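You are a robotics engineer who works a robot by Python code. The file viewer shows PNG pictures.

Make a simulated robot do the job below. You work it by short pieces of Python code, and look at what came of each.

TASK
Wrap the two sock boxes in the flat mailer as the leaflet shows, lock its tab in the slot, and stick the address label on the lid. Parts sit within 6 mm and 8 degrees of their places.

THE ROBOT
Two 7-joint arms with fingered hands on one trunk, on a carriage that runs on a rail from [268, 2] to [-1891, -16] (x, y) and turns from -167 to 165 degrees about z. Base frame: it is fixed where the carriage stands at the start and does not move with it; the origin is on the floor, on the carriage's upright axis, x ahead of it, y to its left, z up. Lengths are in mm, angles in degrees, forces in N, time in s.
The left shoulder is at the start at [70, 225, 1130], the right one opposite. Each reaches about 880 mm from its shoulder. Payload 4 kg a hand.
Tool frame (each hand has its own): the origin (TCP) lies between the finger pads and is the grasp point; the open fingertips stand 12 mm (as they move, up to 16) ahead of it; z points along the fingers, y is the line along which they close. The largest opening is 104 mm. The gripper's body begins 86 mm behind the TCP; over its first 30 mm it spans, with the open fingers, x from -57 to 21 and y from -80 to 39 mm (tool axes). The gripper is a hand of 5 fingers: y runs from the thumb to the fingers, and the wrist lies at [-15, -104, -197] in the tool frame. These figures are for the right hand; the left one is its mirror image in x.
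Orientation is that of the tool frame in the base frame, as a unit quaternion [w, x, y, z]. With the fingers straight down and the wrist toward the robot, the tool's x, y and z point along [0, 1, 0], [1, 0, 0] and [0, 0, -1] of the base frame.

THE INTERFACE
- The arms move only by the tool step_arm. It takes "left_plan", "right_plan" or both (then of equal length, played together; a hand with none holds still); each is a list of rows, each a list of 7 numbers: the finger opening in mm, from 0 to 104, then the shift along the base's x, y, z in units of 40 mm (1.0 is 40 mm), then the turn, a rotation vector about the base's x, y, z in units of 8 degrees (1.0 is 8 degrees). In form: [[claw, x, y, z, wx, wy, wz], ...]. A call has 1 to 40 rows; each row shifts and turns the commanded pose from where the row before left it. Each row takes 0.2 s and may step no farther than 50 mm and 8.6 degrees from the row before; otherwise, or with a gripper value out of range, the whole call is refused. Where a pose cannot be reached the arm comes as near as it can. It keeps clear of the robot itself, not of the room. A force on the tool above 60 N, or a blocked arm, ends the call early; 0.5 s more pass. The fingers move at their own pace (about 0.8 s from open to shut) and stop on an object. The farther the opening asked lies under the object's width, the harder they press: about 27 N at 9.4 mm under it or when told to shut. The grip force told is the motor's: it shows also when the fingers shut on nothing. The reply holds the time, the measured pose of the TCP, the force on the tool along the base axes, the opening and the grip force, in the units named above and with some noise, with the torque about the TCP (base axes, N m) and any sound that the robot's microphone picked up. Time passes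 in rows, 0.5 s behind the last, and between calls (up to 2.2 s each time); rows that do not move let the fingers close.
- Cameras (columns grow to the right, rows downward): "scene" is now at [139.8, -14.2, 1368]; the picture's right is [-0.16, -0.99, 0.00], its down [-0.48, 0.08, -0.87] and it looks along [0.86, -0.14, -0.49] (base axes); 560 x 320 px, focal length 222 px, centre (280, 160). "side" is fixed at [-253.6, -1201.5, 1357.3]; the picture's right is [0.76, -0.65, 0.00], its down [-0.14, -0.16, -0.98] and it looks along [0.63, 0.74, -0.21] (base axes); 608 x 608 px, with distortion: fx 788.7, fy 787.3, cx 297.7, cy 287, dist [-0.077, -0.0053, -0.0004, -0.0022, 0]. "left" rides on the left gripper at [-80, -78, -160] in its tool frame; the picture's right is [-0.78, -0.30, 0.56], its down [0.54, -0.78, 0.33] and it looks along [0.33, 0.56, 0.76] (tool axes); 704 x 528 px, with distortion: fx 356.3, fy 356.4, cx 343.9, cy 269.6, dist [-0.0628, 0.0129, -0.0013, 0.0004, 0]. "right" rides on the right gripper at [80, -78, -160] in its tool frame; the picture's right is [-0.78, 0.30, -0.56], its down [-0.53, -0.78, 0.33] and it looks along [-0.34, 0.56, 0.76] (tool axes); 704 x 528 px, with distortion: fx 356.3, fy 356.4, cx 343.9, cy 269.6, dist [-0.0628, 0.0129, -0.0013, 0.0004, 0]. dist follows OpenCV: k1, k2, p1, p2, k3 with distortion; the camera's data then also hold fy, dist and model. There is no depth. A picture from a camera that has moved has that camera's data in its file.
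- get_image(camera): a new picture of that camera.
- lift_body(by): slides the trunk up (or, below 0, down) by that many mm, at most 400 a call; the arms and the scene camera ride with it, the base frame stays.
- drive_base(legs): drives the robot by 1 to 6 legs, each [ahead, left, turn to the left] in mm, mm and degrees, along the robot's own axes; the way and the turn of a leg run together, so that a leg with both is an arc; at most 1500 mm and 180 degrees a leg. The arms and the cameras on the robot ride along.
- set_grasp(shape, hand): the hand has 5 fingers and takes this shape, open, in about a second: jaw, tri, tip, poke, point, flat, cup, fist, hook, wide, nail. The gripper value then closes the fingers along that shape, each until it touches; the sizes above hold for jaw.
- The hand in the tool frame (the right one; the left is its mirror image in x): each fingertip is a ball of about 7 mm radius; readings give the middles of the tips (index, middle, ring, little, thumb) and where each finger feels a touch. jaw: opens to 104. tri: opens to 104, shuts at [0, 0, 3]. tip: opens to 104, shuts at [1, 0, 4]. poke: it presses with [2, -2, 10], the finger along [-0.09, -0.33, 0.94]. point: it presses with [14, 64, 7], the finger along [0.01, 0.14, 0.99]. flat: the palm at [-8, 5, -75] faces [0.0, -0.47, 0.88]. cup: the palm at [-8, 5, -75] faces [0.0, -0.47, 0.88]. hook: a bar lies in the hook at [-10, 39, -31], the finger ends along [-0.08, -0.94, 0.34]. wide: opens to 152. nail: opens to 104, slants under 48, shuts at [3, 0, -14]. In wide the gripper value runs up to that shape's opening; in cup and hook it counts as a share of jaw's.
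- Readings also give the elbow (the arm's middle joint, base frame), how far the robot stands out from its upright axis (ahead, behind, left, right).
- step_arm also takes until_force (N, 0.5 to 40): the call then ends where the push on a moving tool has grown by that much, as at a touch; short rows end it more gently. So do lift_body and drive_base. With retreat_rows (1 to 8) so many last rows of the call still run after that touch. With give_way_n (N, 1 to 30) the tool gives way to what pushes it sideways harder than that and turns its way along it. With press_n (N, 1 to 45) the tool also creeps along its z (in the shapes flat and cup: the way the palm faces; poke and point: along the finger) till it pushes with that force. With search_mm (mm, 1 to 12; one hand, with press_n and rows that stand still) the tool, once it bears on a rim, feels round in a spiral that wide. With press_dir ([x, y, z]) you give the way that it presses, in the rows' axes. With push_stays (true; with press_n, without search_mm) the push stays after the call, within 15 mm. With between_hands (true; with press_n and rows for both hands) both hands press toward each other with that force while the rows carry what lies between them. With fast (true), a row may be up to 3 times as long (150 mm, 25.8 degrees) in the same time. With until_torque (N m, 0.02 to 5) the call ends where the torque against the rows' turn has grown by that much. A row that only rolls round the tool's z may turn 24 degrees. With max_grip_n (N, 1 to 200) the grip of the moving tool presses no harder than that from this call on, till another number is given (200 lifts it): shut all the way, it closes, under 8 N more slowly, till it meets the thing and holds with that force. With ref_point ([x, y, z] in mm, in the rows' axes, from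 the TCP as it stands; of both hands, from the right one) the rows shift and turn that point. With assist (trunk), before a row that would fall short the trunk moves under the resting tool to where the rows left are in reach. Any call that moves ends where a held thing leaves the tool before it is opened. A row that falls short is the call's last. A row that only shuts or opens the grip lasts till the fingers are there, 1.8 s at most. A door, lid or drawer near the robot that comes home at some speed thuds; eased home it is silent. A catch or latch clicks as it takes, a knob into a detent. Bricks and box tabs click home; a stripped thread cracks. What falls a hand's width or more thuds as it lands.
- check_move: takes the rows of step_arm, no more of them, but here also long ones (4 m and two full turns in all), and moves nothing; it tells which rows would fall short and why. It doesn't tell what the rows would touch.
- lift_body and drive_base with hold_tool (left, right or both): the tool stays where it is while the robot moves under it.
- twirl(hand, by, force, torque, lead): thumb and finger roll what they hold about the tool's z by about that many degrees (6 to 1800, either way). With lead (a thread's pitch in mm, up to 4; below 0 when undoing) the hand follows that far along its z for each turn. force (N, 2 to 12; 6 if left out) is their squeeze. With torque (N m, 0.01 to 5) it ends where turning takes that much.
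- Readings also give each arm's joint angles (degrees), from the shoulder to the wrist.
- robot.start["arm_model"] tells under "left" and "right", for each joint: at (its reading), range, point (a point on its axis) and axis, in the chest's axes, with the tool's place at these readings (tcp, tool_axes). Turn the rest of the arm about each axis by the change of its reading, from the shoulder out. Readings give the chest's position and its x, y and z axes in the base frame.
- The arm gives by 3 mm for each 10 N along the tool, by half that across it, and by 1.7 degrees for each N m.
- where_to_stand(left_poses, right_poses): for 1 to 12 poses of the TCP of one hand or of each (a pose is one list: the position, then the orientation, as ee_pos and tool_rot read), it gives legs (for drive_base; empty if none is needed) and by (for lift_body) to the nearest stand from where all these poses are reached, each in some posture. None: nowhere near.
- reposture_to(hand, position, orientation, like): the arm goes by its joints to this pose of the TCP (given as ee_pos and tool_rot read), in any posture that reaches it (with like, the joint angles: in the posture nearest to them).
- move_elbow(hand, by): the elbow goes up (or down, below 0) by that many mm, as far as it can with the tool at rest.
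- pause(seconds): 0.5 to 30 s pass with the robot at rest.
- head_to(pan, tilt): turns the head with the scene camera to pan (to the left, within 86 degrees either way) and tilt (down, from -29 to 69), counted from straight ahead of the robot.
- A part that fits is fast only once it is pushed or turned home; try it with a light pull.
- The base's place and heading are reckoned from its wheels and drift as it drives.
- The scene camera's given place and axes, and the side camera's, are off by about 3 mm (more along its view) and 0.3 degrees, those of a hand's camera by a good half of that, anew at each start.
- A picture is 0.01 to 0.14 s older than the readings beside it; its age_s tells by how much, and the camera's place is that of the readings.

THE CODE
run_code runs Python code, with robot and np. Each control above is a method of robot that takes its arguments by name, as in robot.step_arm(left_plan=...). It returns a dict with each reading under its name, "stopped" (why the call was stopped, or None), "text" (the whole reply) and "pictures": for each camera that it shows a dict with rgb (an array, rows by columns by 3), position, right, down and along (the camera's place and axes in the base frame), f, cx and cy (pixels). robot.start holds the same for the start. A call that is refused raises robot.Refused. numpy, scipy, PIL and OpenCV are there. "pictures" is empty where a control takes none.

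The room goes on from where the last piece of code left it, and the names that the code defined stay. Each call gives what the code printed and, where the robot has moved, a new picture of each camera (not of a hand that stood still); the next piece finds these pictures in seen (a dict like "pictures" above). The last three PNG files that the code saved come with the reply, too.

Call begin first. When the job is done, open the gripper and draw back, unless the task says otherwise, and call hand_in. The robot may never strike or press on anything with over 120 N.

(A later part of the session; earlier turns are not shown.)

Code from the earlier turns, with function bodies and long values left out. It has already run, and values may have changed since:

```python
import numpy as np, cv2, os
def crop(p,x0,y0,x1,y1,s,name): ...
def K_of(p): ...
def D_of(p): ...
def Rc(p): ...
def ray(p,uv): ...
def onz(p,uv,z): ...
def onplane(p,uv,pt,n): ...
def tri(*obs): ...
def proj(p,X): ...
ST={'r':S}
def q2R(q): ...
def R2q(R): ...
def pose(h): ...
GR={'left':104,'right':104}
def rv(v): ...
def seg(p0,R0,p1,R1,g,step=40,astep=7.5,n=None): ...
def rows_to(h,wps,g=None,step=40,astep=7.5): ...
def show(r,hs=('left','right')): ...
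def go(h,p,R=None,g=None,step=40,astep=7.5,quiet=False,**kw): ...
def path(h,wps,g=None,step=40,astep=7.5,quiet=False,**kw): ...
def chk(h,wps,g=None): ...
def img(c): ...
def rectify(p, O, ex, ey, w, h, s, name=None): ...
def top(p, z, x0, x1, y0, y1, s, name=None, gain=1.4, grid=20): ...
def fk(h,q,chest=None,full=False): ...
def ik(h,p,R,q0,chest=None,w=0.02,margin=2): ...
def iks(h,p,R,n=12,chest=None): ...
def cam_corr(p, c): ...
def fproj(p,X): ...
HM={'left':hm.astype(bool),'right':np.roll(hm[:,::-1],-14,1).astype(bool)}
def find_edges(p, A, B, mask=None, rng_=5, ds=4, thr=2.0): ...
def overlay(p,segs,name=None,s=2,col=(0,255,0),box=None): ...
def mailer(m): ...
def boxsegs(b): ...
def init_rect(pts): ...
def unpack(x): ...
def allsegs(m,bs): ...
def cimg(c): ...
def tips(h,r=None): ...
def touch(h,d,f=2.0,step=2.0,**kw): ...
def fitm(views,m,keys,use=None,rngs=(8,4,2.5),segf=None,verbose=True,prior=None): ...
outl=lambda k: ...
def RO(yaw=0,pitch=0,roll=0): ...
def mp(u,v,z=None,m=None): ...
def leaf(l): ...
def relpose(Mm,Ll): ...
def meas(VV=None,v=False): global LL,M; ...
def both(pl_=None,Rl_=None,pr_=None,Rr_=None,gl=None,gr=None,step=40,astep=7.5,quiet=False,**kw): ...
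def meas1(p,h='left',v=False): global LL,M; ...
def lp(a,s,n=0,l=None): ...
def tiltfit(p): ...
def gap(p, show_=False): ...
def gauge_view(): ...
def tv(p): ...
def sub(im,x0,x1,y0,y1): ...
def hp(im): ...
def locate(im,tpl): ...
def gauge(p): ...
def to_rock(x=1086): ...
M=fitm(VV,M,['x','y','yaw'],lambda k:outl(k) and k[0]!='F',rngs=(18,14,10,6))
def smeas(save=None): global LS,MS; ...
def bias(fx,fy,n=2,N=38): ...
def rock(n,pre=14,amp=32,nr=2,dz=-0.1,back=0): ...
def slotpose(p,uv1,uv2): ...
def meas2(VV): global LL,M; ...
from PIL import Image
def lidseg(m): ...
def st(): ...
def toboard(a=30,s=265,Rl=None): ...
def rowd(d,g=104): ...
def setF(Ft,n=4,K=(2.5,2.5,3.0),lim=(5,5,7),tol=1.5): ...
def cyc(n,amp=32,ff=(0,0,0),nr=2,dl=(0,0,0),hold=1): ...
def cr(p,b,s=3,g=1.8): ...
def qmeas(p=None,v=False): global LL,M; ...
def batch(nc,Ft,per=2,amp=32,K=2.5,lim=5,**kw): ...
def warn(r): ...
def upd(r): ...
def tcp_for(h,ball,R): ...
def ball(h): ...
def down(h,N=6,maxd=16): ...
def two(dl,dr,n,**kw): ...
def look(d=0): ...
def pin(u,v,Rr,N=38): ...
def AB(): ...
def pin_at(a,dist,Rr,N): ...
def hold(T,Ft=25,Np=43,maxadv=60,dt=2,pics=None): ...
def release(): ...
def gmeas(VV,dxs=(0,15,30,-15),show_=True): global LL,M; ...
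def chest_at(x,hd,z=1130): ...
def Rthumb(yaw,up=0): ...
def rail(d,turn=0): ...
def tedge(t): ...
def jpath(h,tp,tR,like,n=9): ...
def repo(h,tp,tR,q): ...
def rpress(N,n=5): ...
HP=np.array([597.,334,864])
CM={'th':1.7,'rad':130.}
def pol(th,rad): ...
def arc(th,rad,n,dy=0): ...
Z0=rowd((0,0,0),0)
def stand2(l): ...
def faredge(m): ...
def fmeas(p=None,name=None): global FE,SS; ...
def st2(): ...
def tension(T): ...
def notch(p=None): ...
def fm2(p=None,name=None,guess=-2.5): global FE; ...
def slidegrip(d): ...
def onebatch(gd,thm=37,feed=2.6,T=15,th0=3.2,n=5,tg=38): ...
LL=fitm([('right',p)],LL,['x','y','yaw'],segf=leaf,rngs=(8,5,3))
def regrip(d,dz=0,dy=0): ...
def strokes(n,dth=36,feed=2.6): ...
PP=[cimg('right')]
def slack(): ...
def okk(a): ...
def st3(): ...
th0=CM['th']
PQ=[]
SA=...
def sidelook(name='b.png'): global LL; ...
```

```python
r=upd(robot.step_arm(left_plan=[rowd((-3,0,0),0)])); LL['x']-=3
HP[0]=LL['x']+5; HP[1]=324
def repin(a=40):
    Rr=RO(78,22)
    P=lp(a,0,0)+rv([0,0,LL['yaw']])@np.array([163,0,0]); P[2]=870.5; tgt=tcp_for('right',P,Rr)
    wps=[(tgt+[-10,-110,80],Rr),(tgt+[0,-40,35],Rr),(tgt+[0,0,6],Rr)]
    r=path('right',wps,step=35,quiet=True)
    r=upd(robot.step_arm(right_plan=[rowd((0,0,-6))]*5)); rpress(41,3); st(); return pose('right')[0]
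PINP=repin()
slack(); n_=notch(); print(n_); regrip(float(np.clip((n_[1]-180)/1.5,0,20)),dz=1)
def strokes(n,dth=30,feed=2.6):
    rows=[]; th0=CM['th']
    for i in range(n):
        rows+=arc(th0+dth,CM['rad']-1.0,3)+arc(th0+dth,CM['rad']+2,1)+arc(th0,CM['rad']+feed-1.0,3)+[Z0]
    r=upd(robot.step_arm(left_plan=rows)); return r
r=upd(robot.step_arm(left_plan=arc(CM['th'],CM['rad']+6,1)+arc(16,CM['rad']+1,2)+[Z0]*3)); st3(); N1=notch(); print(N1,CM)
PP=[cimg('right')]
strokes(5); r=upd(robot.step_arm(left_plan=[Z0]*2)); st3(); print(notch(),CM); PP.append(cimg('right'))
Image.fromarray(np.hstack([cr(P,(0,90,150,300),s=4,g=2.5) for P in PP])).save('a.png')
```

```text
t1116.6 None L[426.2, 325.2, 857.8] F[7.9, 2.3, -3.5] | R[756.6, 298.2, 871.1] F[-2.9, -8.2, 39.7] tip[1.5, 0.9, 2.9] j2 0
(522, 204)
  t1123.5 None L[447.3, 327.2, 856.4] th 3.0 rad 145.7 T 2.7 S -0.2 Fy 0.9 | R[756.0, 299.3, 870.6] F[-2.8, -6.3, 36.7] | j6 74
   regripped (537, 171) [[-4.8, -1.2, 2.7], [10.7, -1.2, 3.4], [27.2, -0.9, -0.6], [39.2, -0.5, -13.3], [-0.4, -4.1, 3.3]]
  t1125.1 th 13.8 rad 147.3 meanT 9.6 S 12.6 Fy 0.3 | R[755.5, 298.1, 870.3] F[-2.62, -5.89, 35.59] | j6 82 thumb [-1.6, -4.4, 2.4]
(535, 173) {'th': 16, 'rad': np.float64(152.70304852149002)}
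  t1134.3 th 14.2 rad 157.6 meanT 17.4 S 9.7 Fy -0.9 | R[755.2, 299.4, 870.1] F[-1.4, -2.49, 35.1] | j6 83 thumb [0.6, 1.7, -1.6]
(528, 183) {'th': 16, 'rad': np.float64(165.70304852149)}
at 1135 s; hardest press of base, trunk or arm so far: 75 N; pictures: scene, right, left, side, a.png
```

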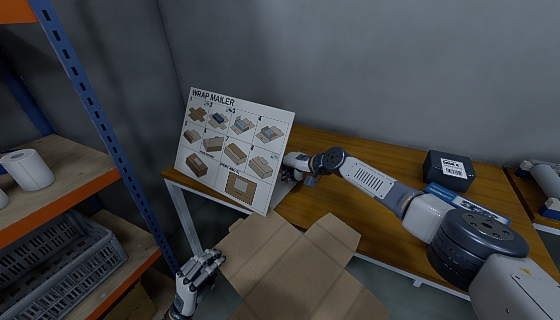

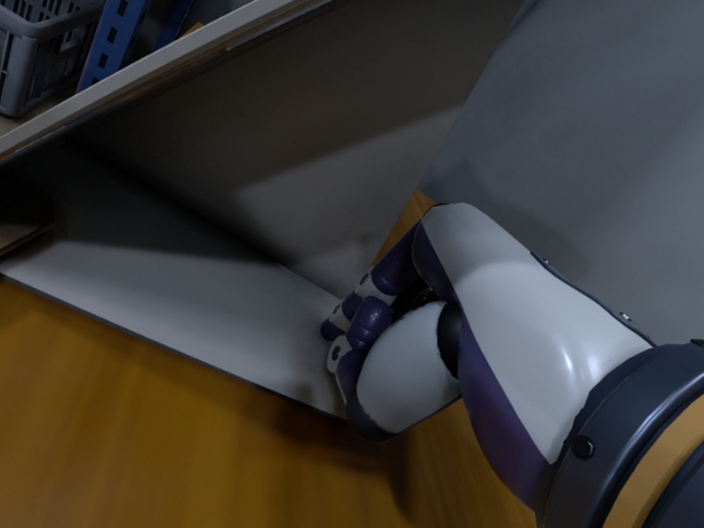

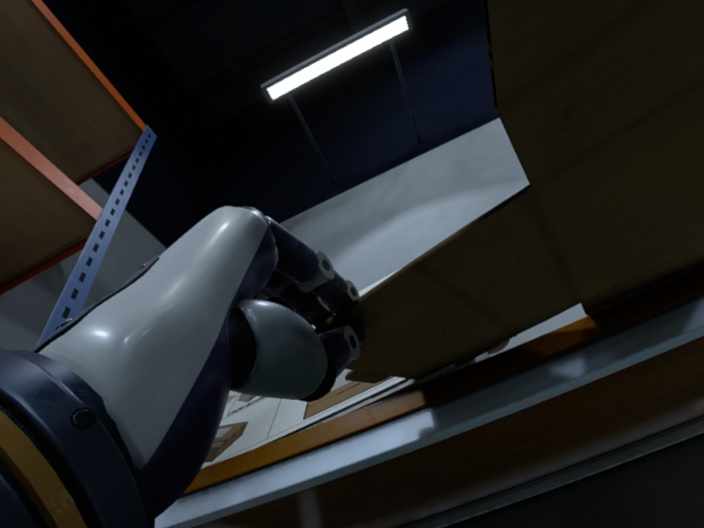

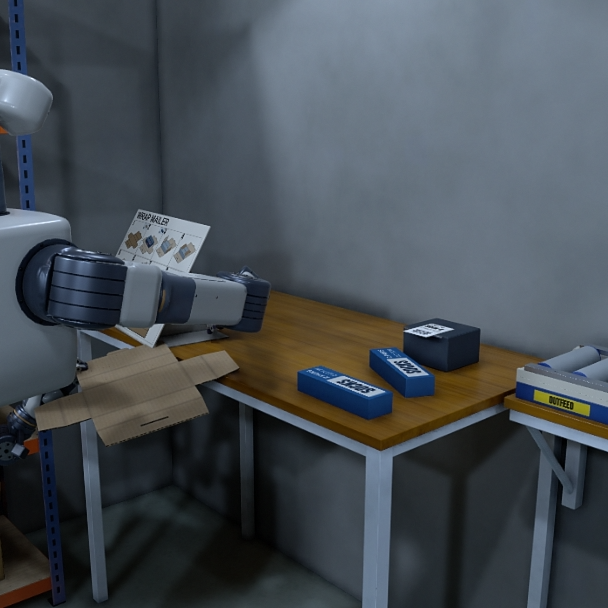

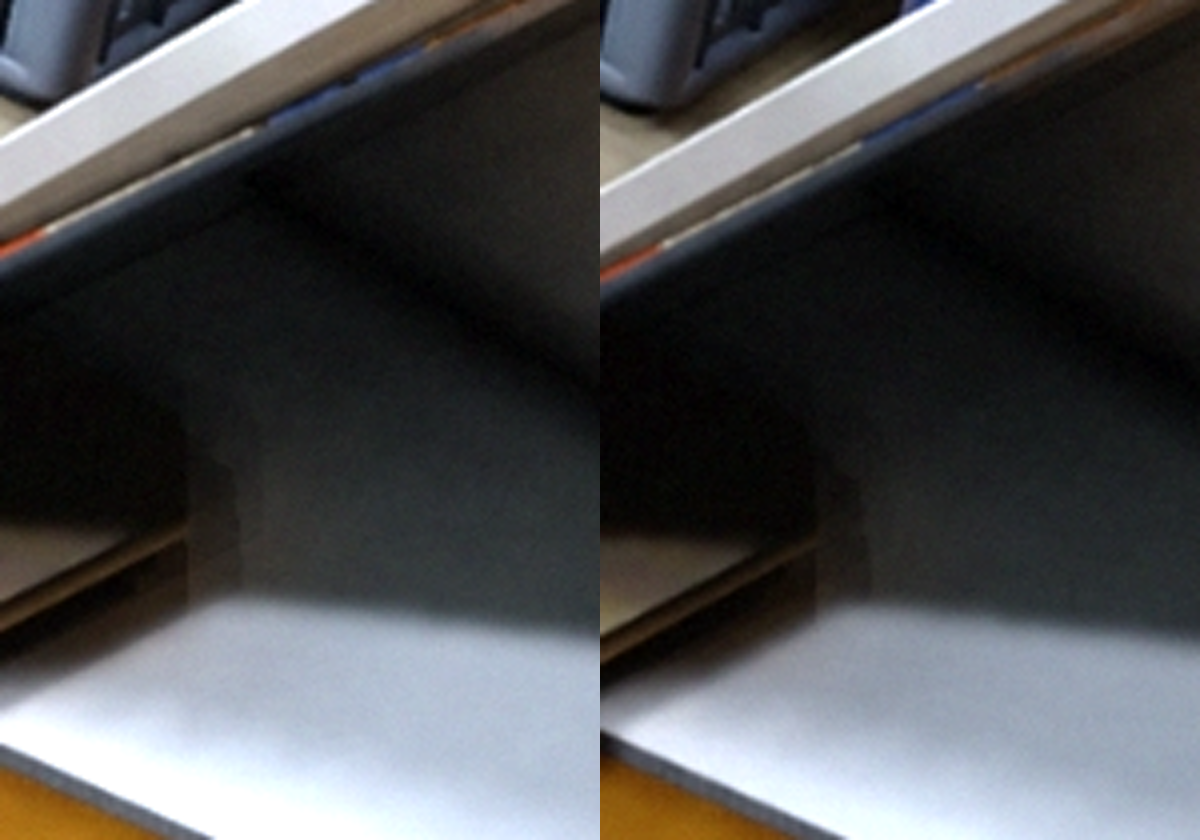

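```python
def still(n=3):
    r=upd(robot.step_arm(left_plan=[Z0]*n)); return mforce()
def mforce():
    r=ST['r']; p=np.array(r['left_ee_pos']); d=p-HP; rad=np.hypot(d[0],d[2]); F=np.array(r['left_mean force'],float)
    e=np.array([d[0],0,d[2]])/rad; n=np.array([-e[2],0,e[0]]); n=n*np.sign(n[2]); return -F@e,F@n
r=upd(robot.step_arm(left_plan=arc(12,CM['rad']-2,1)+[Z0]*3)); st3(); print(notch())
PP=[cimg('right')]; PLL=[cimg('left')]
def strokes(n,dth=25,feed=1.5):
    rows=[]; th0=CM['th']
    for i in range(n):
        rows+=arc(th0+dth,CM['rad']-1.0,2)+arc(th0+dth,CM['rad']+1.5,1)+arc(th0,CM['rad']+feed-0.5,2)+[Z0]
    r=upd(robot.step_arm(left_plan=rows+[Z0]*2)); st3(); return r
strokes(6); print(notch(),CM); PP.append(cimg('right')); PLL.append(cimg('left'))
Image.fromarray(np.hstack([cr(P,(0,90,150,300),s=4,g=2.5) for P in PP])).save('a.png')
Image.fromarray(np.hstack([cr(P,(330,320,490,420),s=4,g=2.5) for P in PLL])).save('b.png')
```

```text
t1135.7 th 10.6 rad 158.8 meanT 11.3 S 7.1 Fy -0.8 | R[755.3, 299.9, 869.2] F[-2.08, -3.87, 34.97] | j6 80 thumb [0.9, -0.4, -0.2]
(528, 185)
  t1143.7 th 10.6 rad 164.2 meanT 14.3 S 7.6 Fy 0.1 | R[756.5, 300.0, 870.3] F[-1.63, -0.86, 35.14] | j6 82 thumb [0.9, -0.4, -0.2]
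(527, 197) {'th': 12, 'rad': np.float64(172.70304852149)}
at 1144 s; hardest press of base, trunk or arm so far: 75 N; pictures: scene, left, side, a.png, b.png
```

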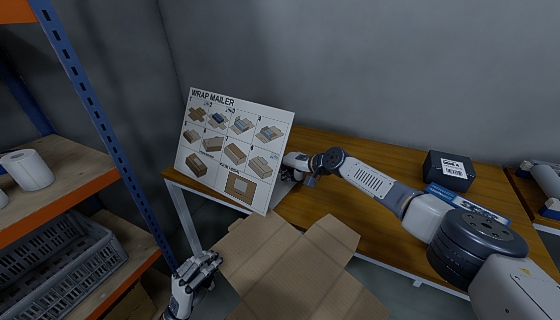

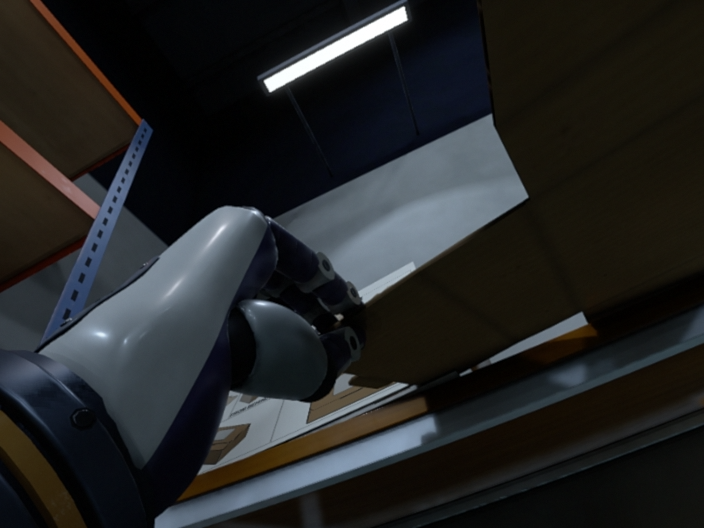

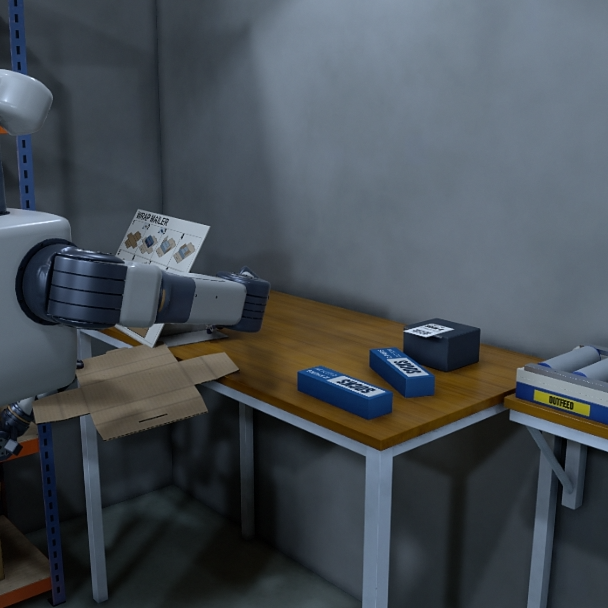

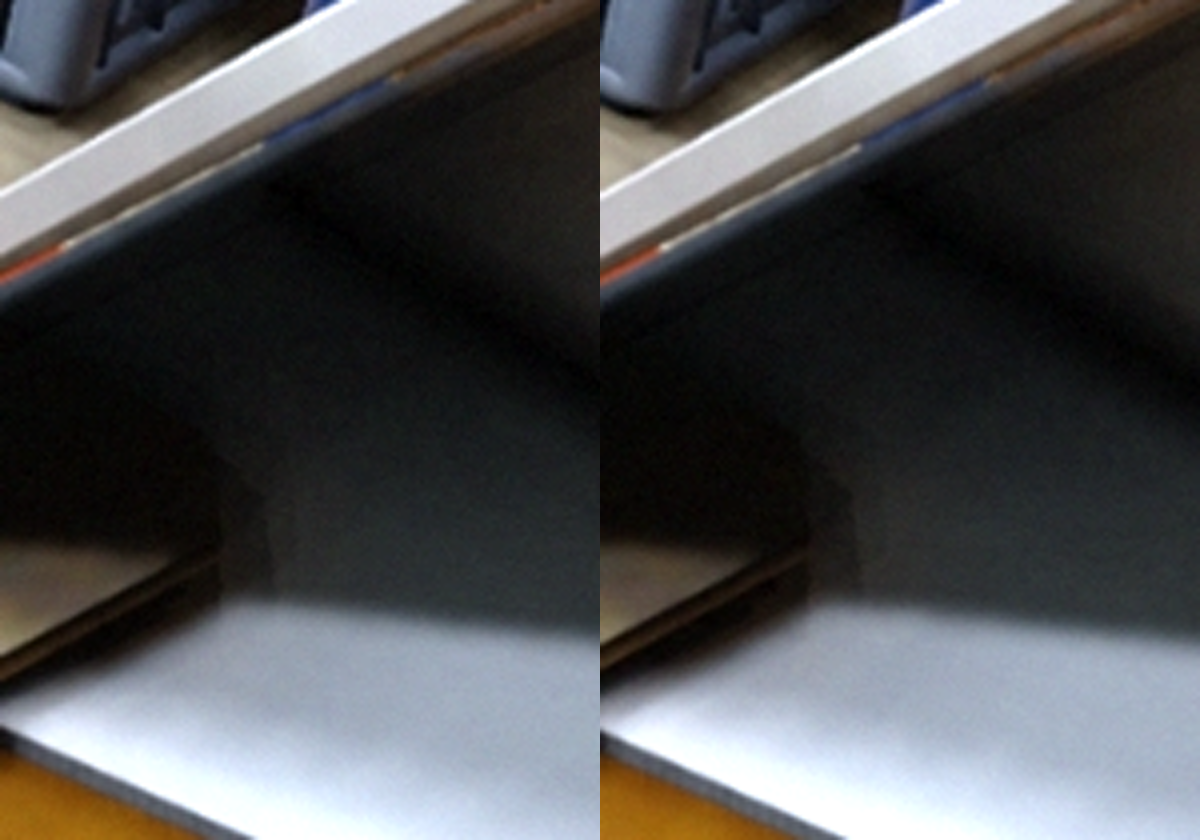

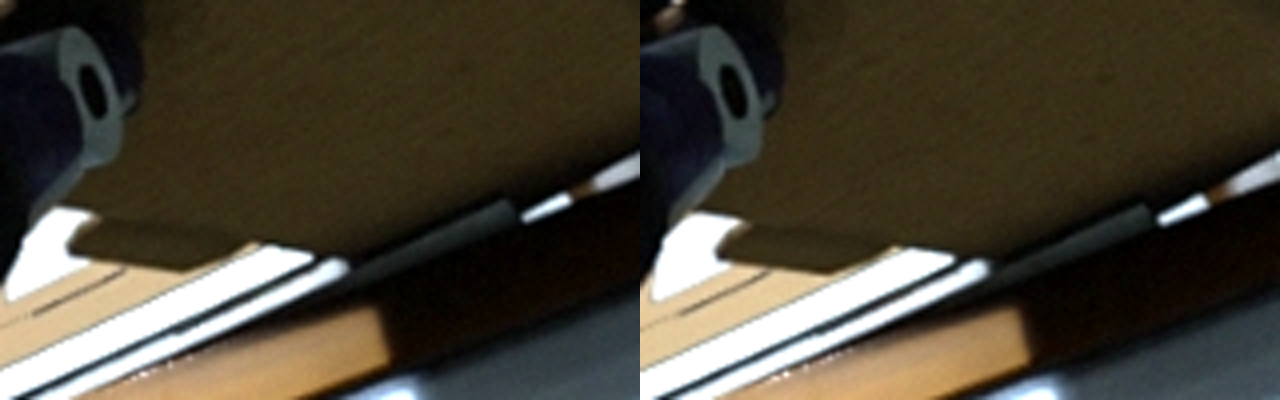

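```python
def withg(rows,g):
    return [[g]+list(w[1:]) for w in rows]
def regripB(d,T=13):
    t,s=mforce()
    rows=arc(CM['th']+3,CM['rad']-max(t,0)*0.55,1)+withg([Z0],9)
    upd(robot.step_arm(left_plan=rows))
    upd(robot.step_arm(left_plan=withg(arc(CM['th'],CM['rad']-d-2,2)+arc(CM['th'],CM['rad']+2,1),9)+[Z0]))
    upd(robot.step_arm(left_plan=[Z0]+arc(CM['th']-3,CM['rad']+T*0.55,1)+[Z0]*2)); st3(); print('   regripped',notch(),ST['r']['left_finger_force'])
def good():
    r=ST['r']; t,s=mforce()
    return (not r['stopped']) and 5<t<21 and s>3 and np.linalg.norm(np.array(r['right_ee_pos'])-PINP)<9 and r['right_wrist_force'][2]>28 and r['left_finger_force']>20
def run(nb):
    PP=[cimg('right')]
    for i in range(nb):
        nv=notch()[1]
        if nv>192: regripB(float(np.clip((nv-172)/1.6,0,20)))
        t,s=mforce(); feed=float(np.clip(1.4+(14-t)*0.55/6,0.5,2.6))
        strokes(6,feed=feed); print('   notch',notch(),'rad',round(CM['rad'],1)); PP.append(cimg('right'))
        if not good(): print('check failed'); break
    Image.fromarray(np.hstack([cr(P,(0,110,80,290),s=4,g=2.5) for P in (PP if len(PP)<6 else PP[::2])])).save('a.png')
run(4)
```

```text
t1147.8 th 10.1 rad 149.0 meanT 13.5 S 6.2 Fy -0.5 | R[756.5, 299.8, 870.2] F[-1.95, -1.71, 35.04] | j6 79 thumb [-2.6, 1.2, -0.2]
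   regripped (533, 163) 26.9
  t1156.2 th 11.1 rad 159.6 meanT 11.8 S 6.1 Fy 0.0 | R[756.5, 300.1, 870.3] F[-1.54, -0.92, 34.84] | j6 80 thumb [0.0, 3.1, -1.0]
   notch (533, 180) rad 165.1
  t1164.0 th 10.8 rad 167.8 meanT 13.8 S 6.1 Fy 0.7 | R[756.4, 300.4, 870.3] F[-1.71, -0.79, 35.46] | j6 81 thumb [-0.2, 2.9, -1.1]
   notch (532, 191) rad 174.7
  t1172.1 th 11.3 rad 180.1 meanT 6.6 S 6.2 Fy -0.2 | R[756.5, 300.2, 870.3] F[-1.29, -0.63, 34.13] | j6 82 thumb [0.5, 6.6, -2.4]
   notch (531, 212) rad 183.2
  t1176.7 th 11.3 rad 161.7 meanT 4.2 S 5.0 Fy 1.0 | R[761.0, 299.7, 868.6] F[6.56, 1.56, 34.46] | j6 81 thumb [-1.9, 7.9, -3.6]
   regripped (530, 182) 26.6
  t1182.9 th 31.2 rad 173.8 meanT 5.7 S 3.3 Fy 1.0 | R[763.3, 300.6, 876.4] F[6.56, 1.56, 34.46] | j6 99 thumb [1.0, 15.9, -7.0]
   notch (536, 195) rad 180.4
check failed
at 1183 s; hardest press of base, trunk or arm so far: 75 N; pictures: scene, right, left, side, a.png
```

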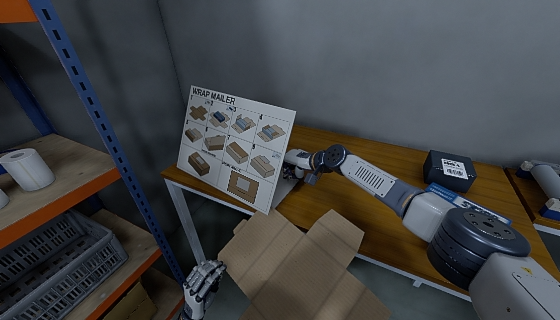

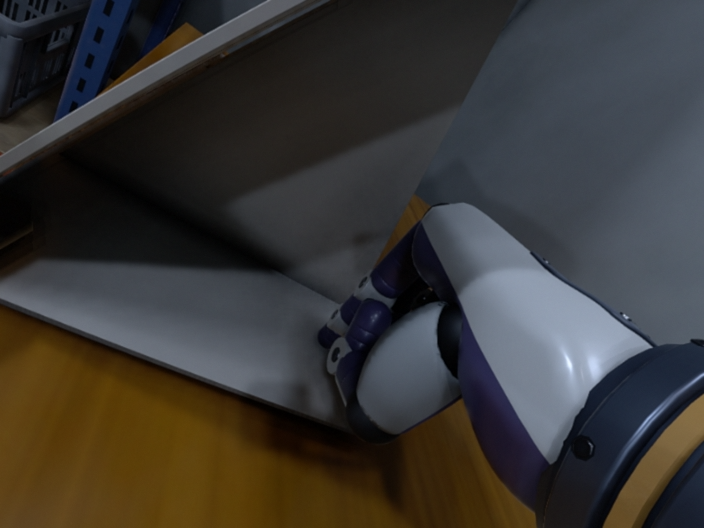

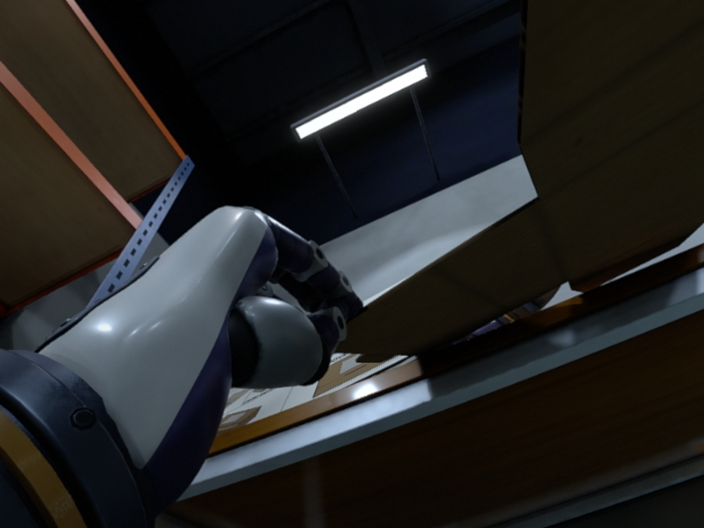

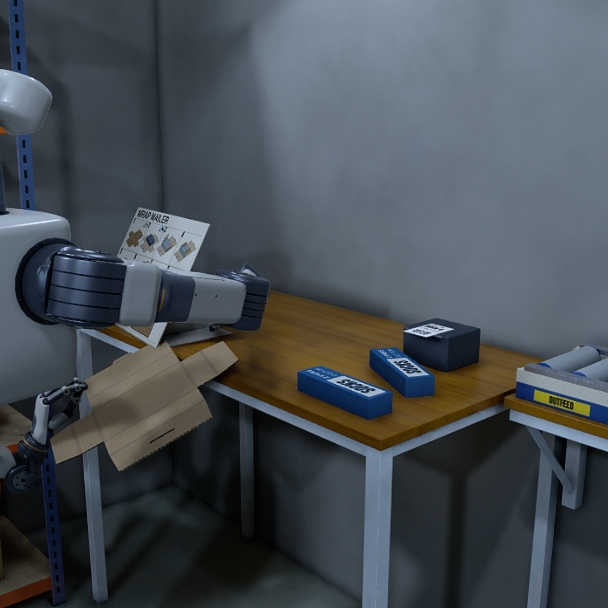

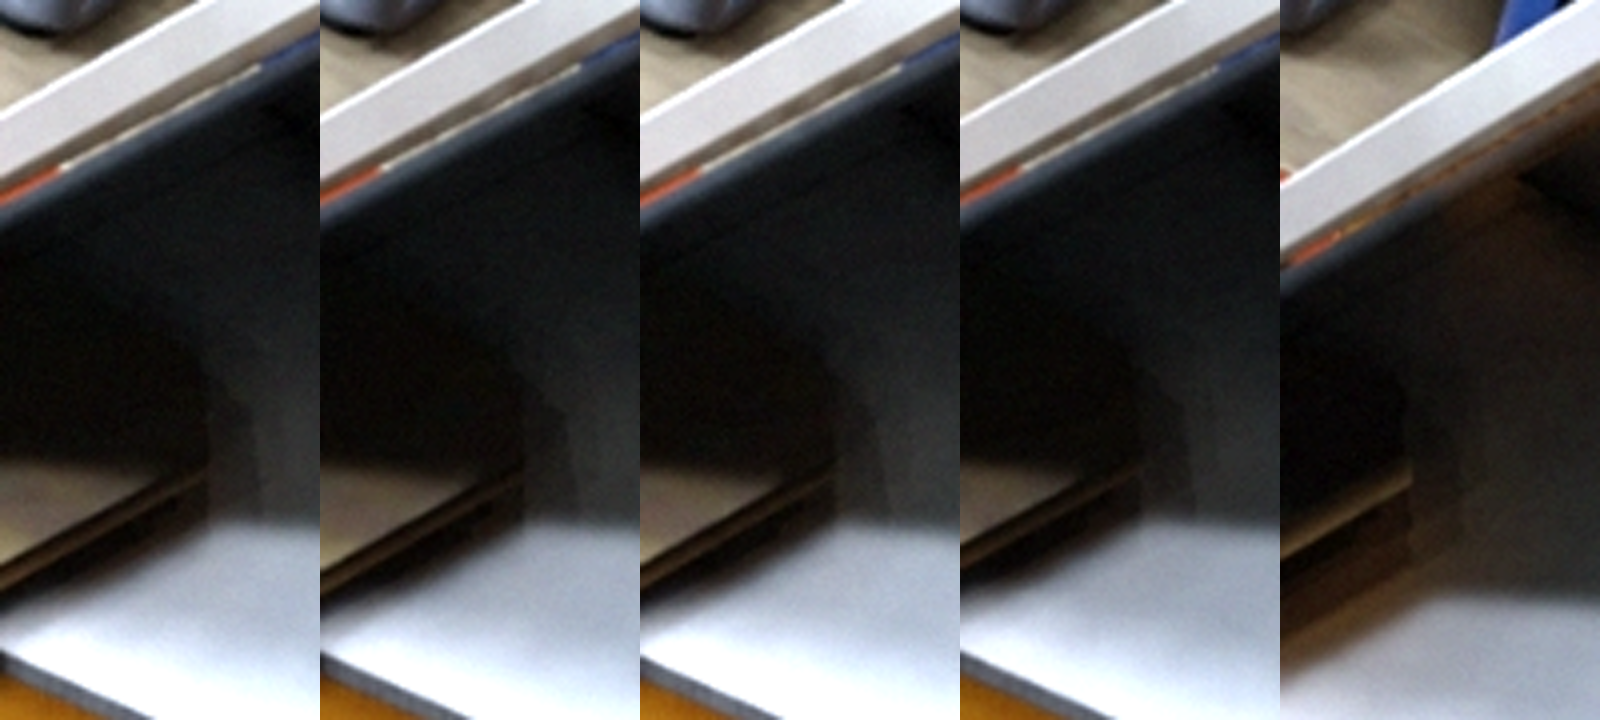

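```python
print(ST['r']['text']); print(CM)
```

```text
time_s: 1182.9
left_ee_pos: [444.2, 330.0, 773.9]
left_tool_rot: [0.637, 0.468, 0.333, 0.514]
left_wrist_force: [-6.9, 2.1, 8.0]
left_wrist_torque: [-0.04, -0.11, 0.05]
left_finger_gap: 9.2
left_finger_force: 26.9
left_shape: jaw
left_fingertips: [[-4.3, 19.3, 5.3], [10.6, 18.7, 4.1], [27.6, 8.5, -1.4], [43.3, 12.8, -12.1], [1.0, 15.9, -7.0]]
left_touch: [-, [10.4, 15.2, 3.9], [24.0, 10.3, 6.1], -, -]
left_joint angles: [-6.0, 30.7, -30.3, 66.2, 22.1, 99.1, 6.6]
left_elbow: [79.5, 394.7, 834.6]
right_ee_pos: [763.3, 300.6, 876.4]
right_tool_rot: [0.027, 0.11, 0.971, 0.212]
right_wrist_force: [1.5, 1.5, 11.3]
right_wrist_torque: [0.05, 0.0, -0.03]
right_finger_gap: 0.0
right_finger_force: 0.0
right_shape: poke
right_fingertips: [[3.2, -2.8, 2.0], [-9.1, -3.8, -46.7], [-24.9, -7.9, -54.5], [-36.7, -9.1, -61.4], [6.0, -4.4, -40.8]]
right_touch: [[4.6, 0.5, 8.9], -, -, -, -]
right_joint angles: [76.0, -0.1, -84.0, 42.0, 118.1, -31.1, -49.4]
right_elbow: [533.4, -116.0, 1051.0]
left joints allow a turn about the tool's z of: [220.0, -180.0]
trunk travel left (down, up): [-627.0, 313.0]
robot x, y, heading: [103.1, -0.5, 11.2]
stands out: [759.0, 2197.0, 553.0, 280.0]
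chest position: [99.7, -0.2, 1131.8]
chest axes: [[0.9794, 0.2021, 0.0033], [-0.2021, 0.9794, 0.0003], [-0.0032, -0.001, 1.0]]
head pan, tilt: [15.0, 35.1]
hardest press of base, trunk or arm so far: 75 N
stops so far: 1
stopped in row 28 (left hand): the held thing left the tool; the commanded pose is now the measured one
{'th': 12, 'rad': np.float64(180.44216336573814)}
at 1183 s; hardest press of base, trunk or arm so far: 75 N; pictures: none, as the robot has not moved
```

```python
GR['left']=0
rpress(40,4); st()
r=upd(robot.step_arm(left_plan=[rowd((3*0.89,0,3*0.45),22)]+[rowd((0,0,0),22)])); print(r['left_fingertips'],r.get('left_touch'),r['left_wrist_force'])
r=upd(robot.step_arm(left_plan=[rowd((6*0.89,0,6*0.45),22)]*3)); print(r['left_fingertips'],r.get('left_touch'),r['left_wrist_force'],r['left_ee_pos'])
```

```text
t1188.9 None L[442.9, 327.7, 775.0] F[-7.0, 0.9, 7.4] | R[763.3, 302.0, 868.7] F[1.5, -1.9, 35.2] tip[2.0, 5.3, 4.2] j2 -1
[[-6.9, 32.4, 6.3], [11.3, 18.4, 4.2], [27.0, 19.3, 0.1], [42.8, 21.1, -12.3], [-0.5, -19.1, 2.8]] [[-8.3, 34.3, 12.0], None, None, None, None] [-9.1, 0.9, 8.7]
[[-5.6, 15.6, 2.6], [11.0, 14.6, 1.6], [27.0, 19.3, 0.1], [42.8, 21.1, -12.3], [-0.5, -19.1, 2.8]] [[-6.8, 16.5, 9.0], [7.0, 13.1, 9.1], None, None, None] [-30.0, 3.0, 2.3] [449.0, 329.2, 781.4]
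at 1191 s; hardest press of base, trunk or arm so far: 75 N; pictures: scene, right, left, side
```

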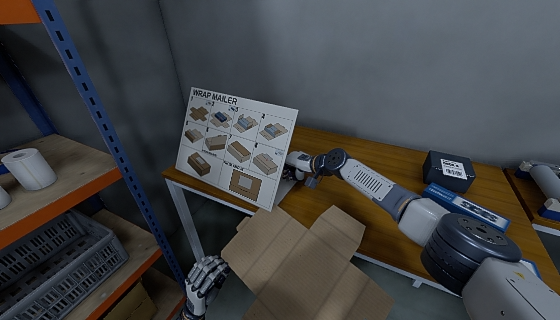

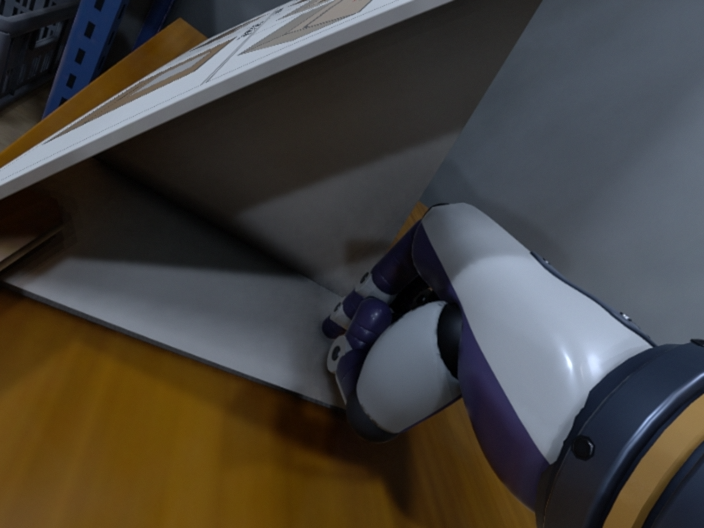

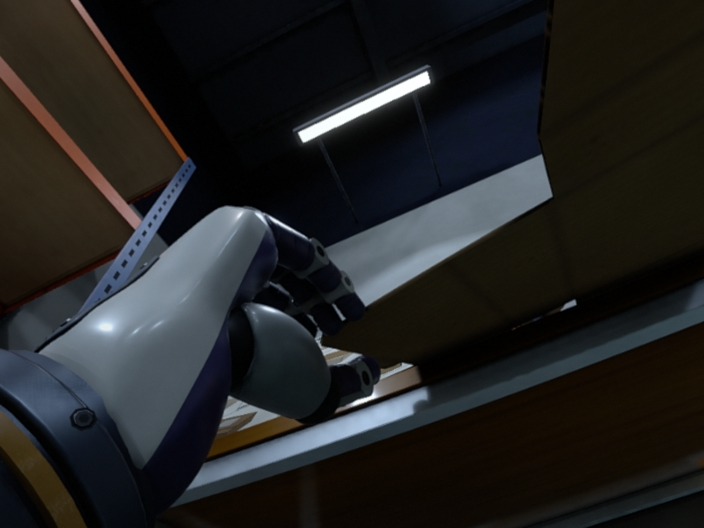

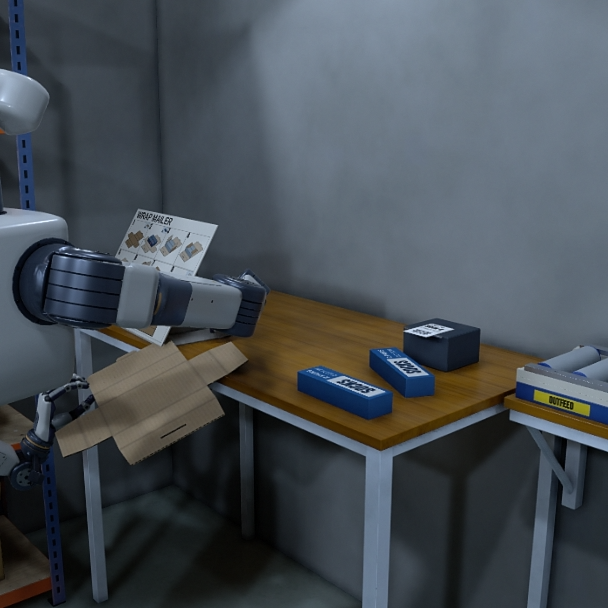

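```python
HP[0]=603; p,R=pose('left'); d=p-HP
CM['th']=float(np.degrees(np.arctan2(-d[2],-d[0]))); CM['rad']=float(np.hypot(d[0],d[2]))-15; print(CM)
r=upd(robot.step_arm(left_plan=withg(arc(20,CM['rad']+3,4),22))); print(r['left_fingertips'][:3],r.get('left_touch'),r['left_wrist_force'],r['left_ee_pos'])
r=upd(robot.step_arm(left_plan=withg(arc(8,CM['rad']+3,4),22))); print(r['left_fingertips'][:3],r.get('left_touch'),r['left_wrist_force'],r['left_ee_pos'])
r=upd(robot.step_arm(left_plan=withg(arc(6,CM['rad']+18,3),22))); print(r['left_fingertips'][:3],r.get('left_touch'),r['left_wrist_force'],r['left_ee_pos'],r['left_tool_rot']); st()
```

```text
{'th': 28.207490879015303, 'rad': 159.75342628972973}
[[-5.7, 17.9, 3.8], [11.1, 17.5, 3.5], [27.0, 19.3, 0.1]] None [1.5, 0.7, 0.2] [452.9, 329.0, 799.0]
[[-5.7, 17.9, 3.8], [11.1, 17.5, 3.5], [27.0, 19.3, 0.1]] None [0.1, -0.1, 0.2] [440.4, 328.4, 830.5]
[[-5.7, 17.9, 3.8], [11.1, 17.5, 3.5], [27.0, 19.3, 0.1]] None [0.8, 0.0, -0.7] [422.0, 329.3, 835.2] [0.61, 0.508, 0.381, 0.475]
  t1198.3 None L[422.0, 329.3, 835.2] F[0.8, 0.0, -0.7] | R[767.2, 303.7, 870.1] F[7.8, 2.6, 36.9] tip[2.4, 1.7, 3.8] j2 -1
at 1198 s; hardest press of base, trunk or arm so far: 75 N; pictures: scene, left, side
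```

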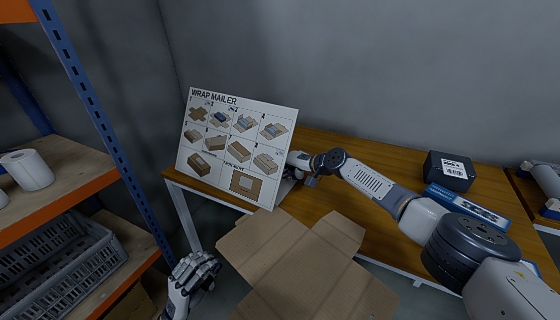

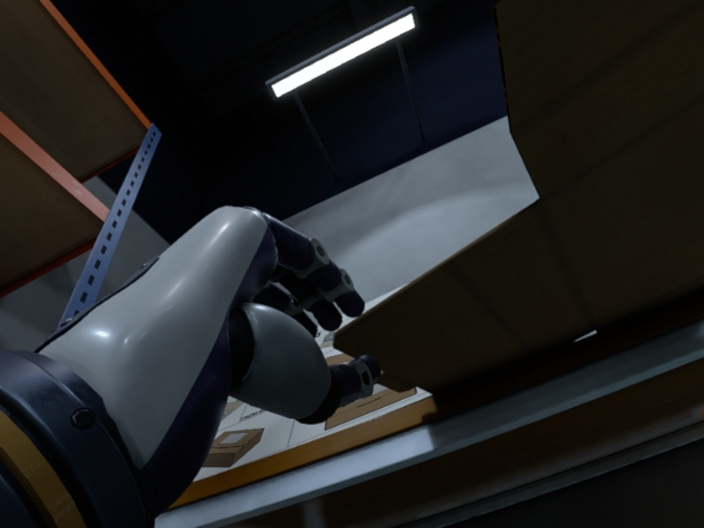

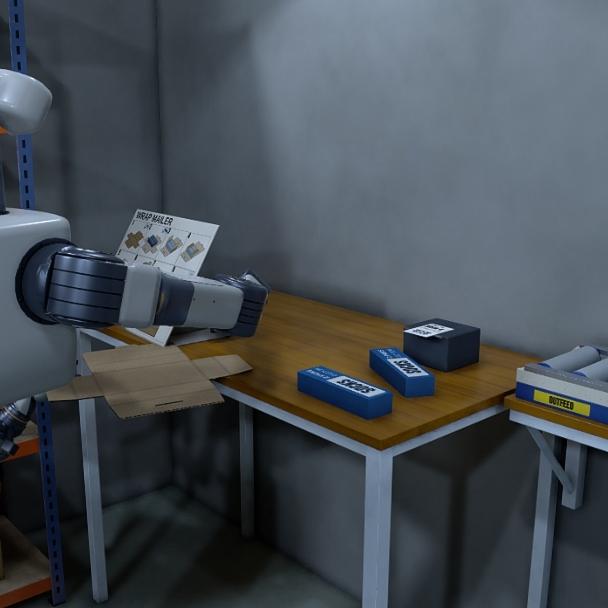

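```python
LL['x']+=16; LL['yaw']+=3
PS=sidelook()
print(ST['r']['right_joint angles'])
```

```text
{'x': 594.6, 'y': 295.6, 'yaw': -5.8} 135
[116.0, 35.1, -117.9, 114.6, 78.4, -21.0, 31.8]
at 1202 s; hardest press of base, trunk or arm so far: 75 N; pictures: scene, right, side, b.png
```

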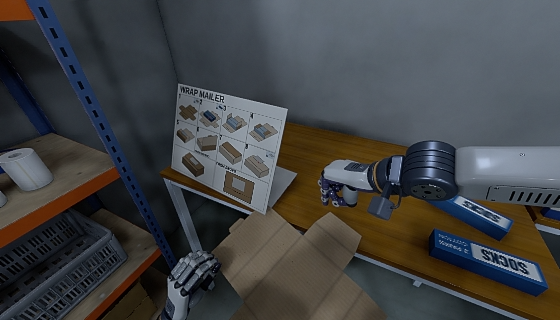

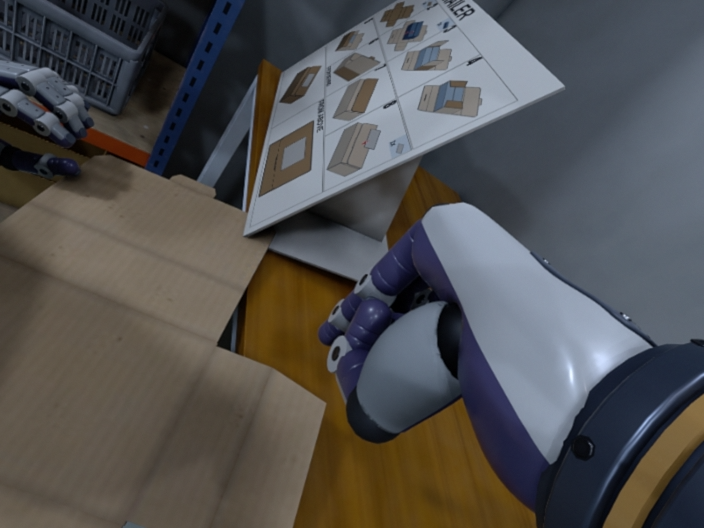

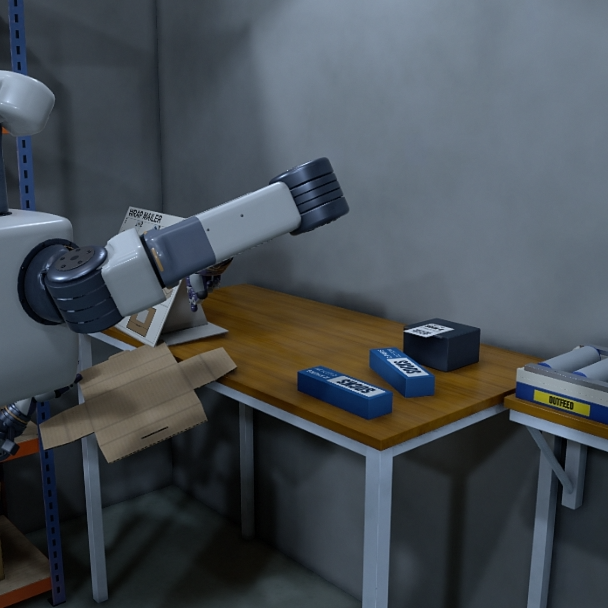

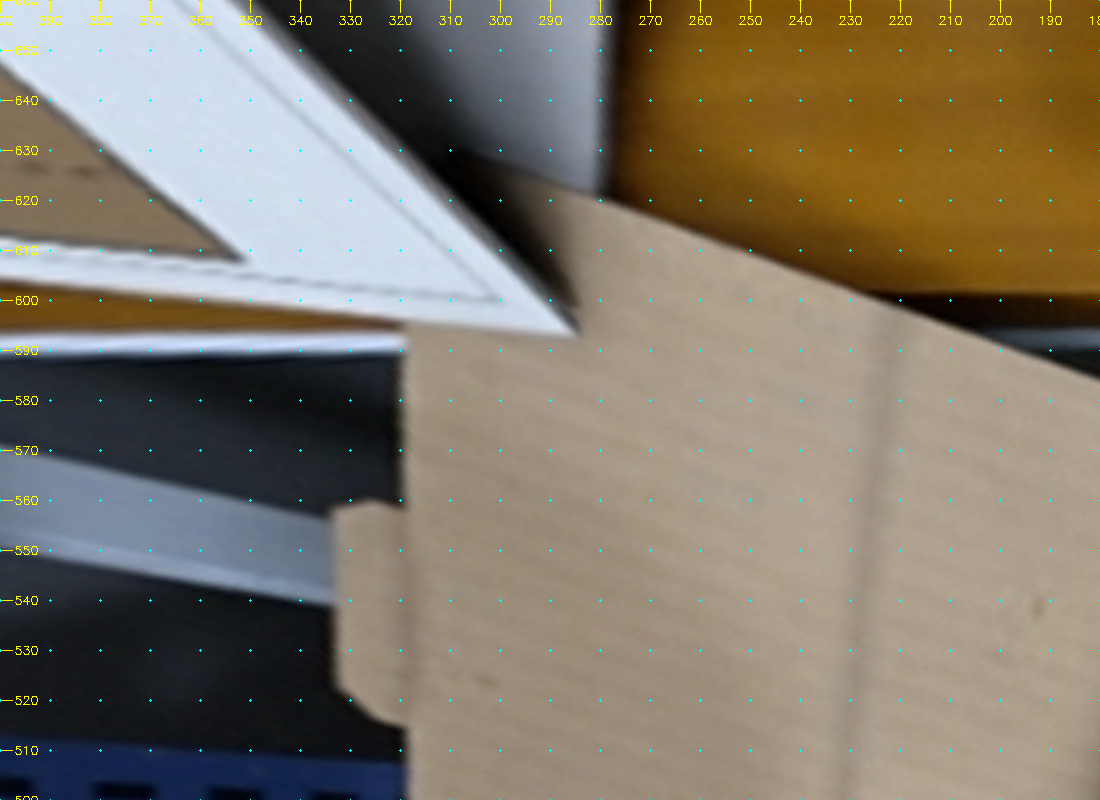

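```python
print(ST['r']['left_wrist_force'],ST['r'].get('left_touch'),ST['r']['left_fingertips'],ST['r']['left_ee_pos'])
r=upd(robot.step_arm(left_plan=[rowd((0.3,0,4),22)]*8)); print(r['left_wrist_force'],r.get('left_touch'),r['left_ee_pos'])
S1=img('side')
r=upd(robot.step_arm(left_plan=[rowd((0,0,4),22)]*7)); print(r['left_wrist_force'],r.get('left_touch'),r['left_ee_pos'])
S2=img('side')
Image.fromarray(np.hstack([cr(P,(0,180,300,480),s=2,g=1.3) for P in (S1,S2)])).save('a.png')
```

```text
[0.1, 0.4, 0.0] [[-6.8, 16.5, 9.0], [7.0, 13.1, 9.1], None, None, None] [[-5.7, 17.9, 3.8], [11.1, 17.5, 3.5], [27.0, 19.3, 0.1], [42.8, 21.1, -12.3], [0.1, -17.8, 3.3]] [424.4, 330.8, 834.3]
[-0.3, -1.1, -0.5] None [425.1, 328.4, 868.8]
[0.9, 0.2, 0.3] None [425.0, 329.8, 895.9]
at 1209 s; hardest press of base, trunk or arm so far: 75 N; pictures: scene, left, side, a.png
```

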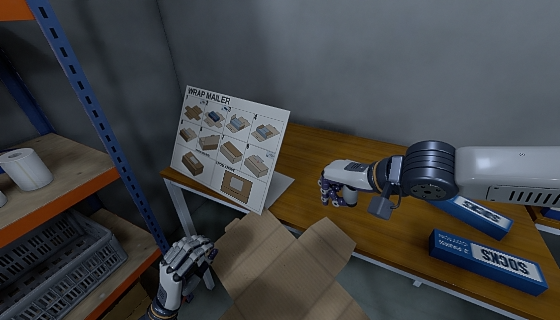

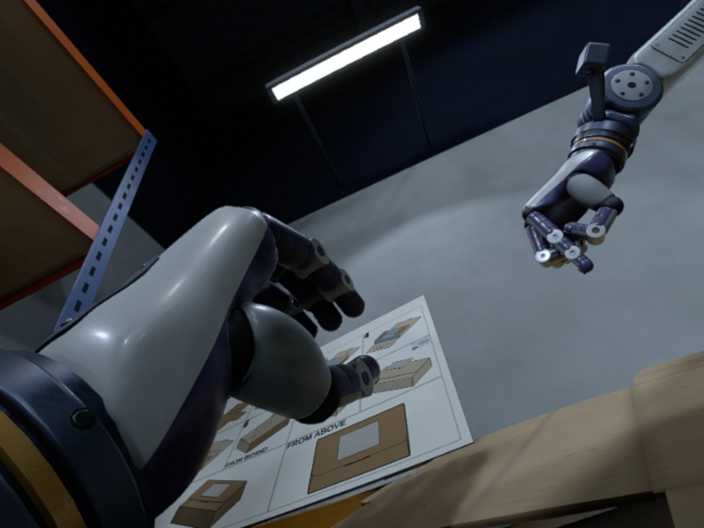

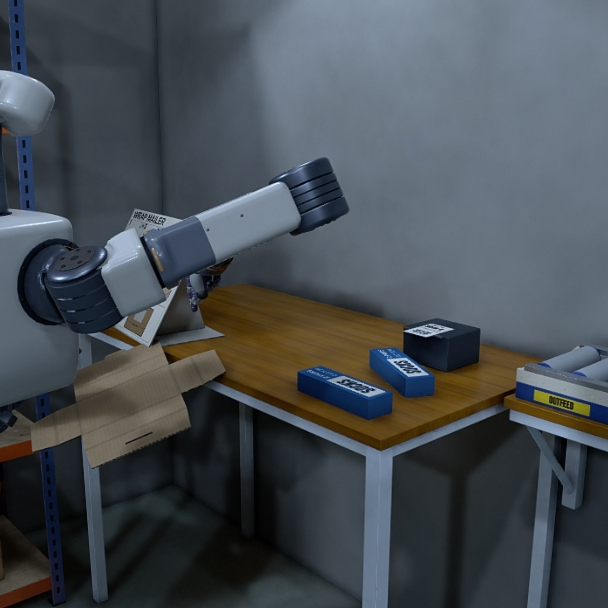

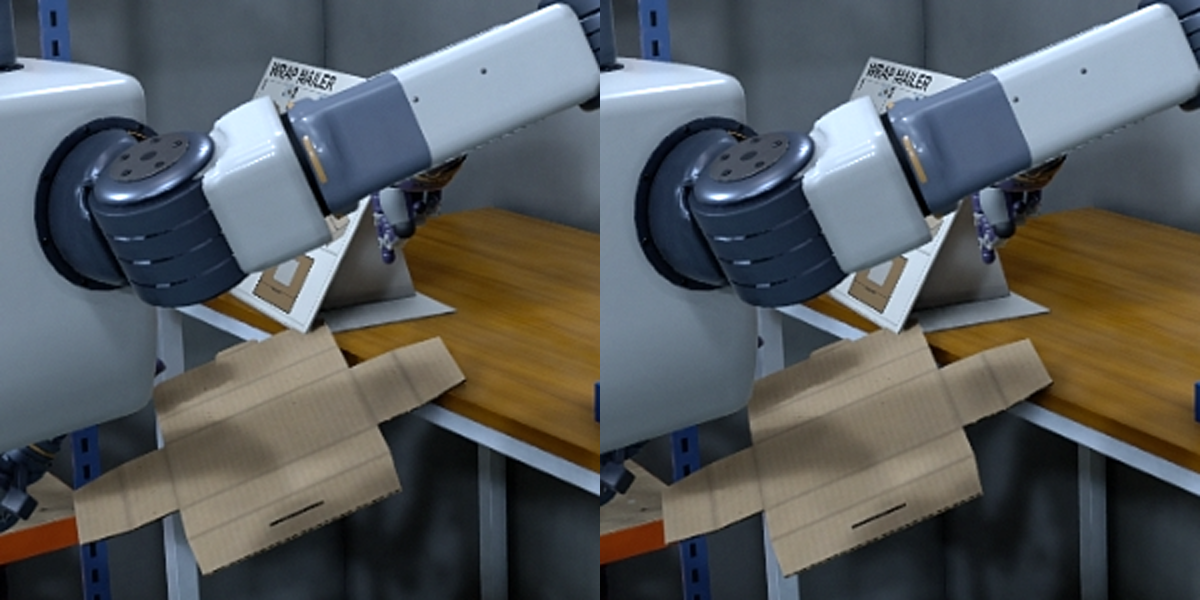

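```python
def mail6(m):
    sg=mailer({**m,'x':0,'y':0,'z':0,'yaw':0}); B=np.array([70.,215.2,0])
    R=rv([0,0,m['hy']])@rv([0,-m['th'],0])@rv([m['ro'],0,0])@rv([0,0,m['yaw']-m['hy']]); O=np.array([m['x'],m['y'],m['z']])
    return {k:(O+R@(a-B),O+R@(b-B)) for k,(a,b) in sg.items()}
pR=cimg('right'); pS=cimg('side'); pH=cimg('scene'); pL=cimg('left'); print(ST['r']['time_s'])
best=None
for x0,y0,yw in ((585,283,-8),(575,280,-12),(590,285,-5),(570,290,-10)):
    Lc=fitm([('right',pR)],{**LL,'x':x0,'y':y0,'yaw':yw},['x','y','yaw'],segf=leaf,rngs=(14,8,5,3),verbose=False)
    sc=sum(len(find_edges(pR,A,B,HM.get('right'),2.0,ds=5)[0]) for A,B in leaf(Lc).values())
    if best is None or sc>best[0]: best=(sc,Lc)
LL=best[1]; print({k:round(LL[k],1) for k in('x','y','yaw')},best[0])
M6={**M,'x':LL['x']+5,'y':LL['y']+35,'z':866.,'hy':LL['yaw'],'th':20.,'ro':0.,'yaw':-22.,'aB':0,'aB2':0,'aF':0}
overlay(pR,list(mail6(M6).values())+list(leaf(LL).values()),'a.png',s=2)
overlay(pS,list(mail6(M6).values())+list(leaf(LL).values()),'b.png',s=3,box=(0,280,300,500))
```

```text
1209.0
{'x': 583.9, 'y': 306.2, 'yaw': -7.8} 249
at 1212 s; hardest press of base, trunk or arm so far: 75 N; pictures: a.png, b.png
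```

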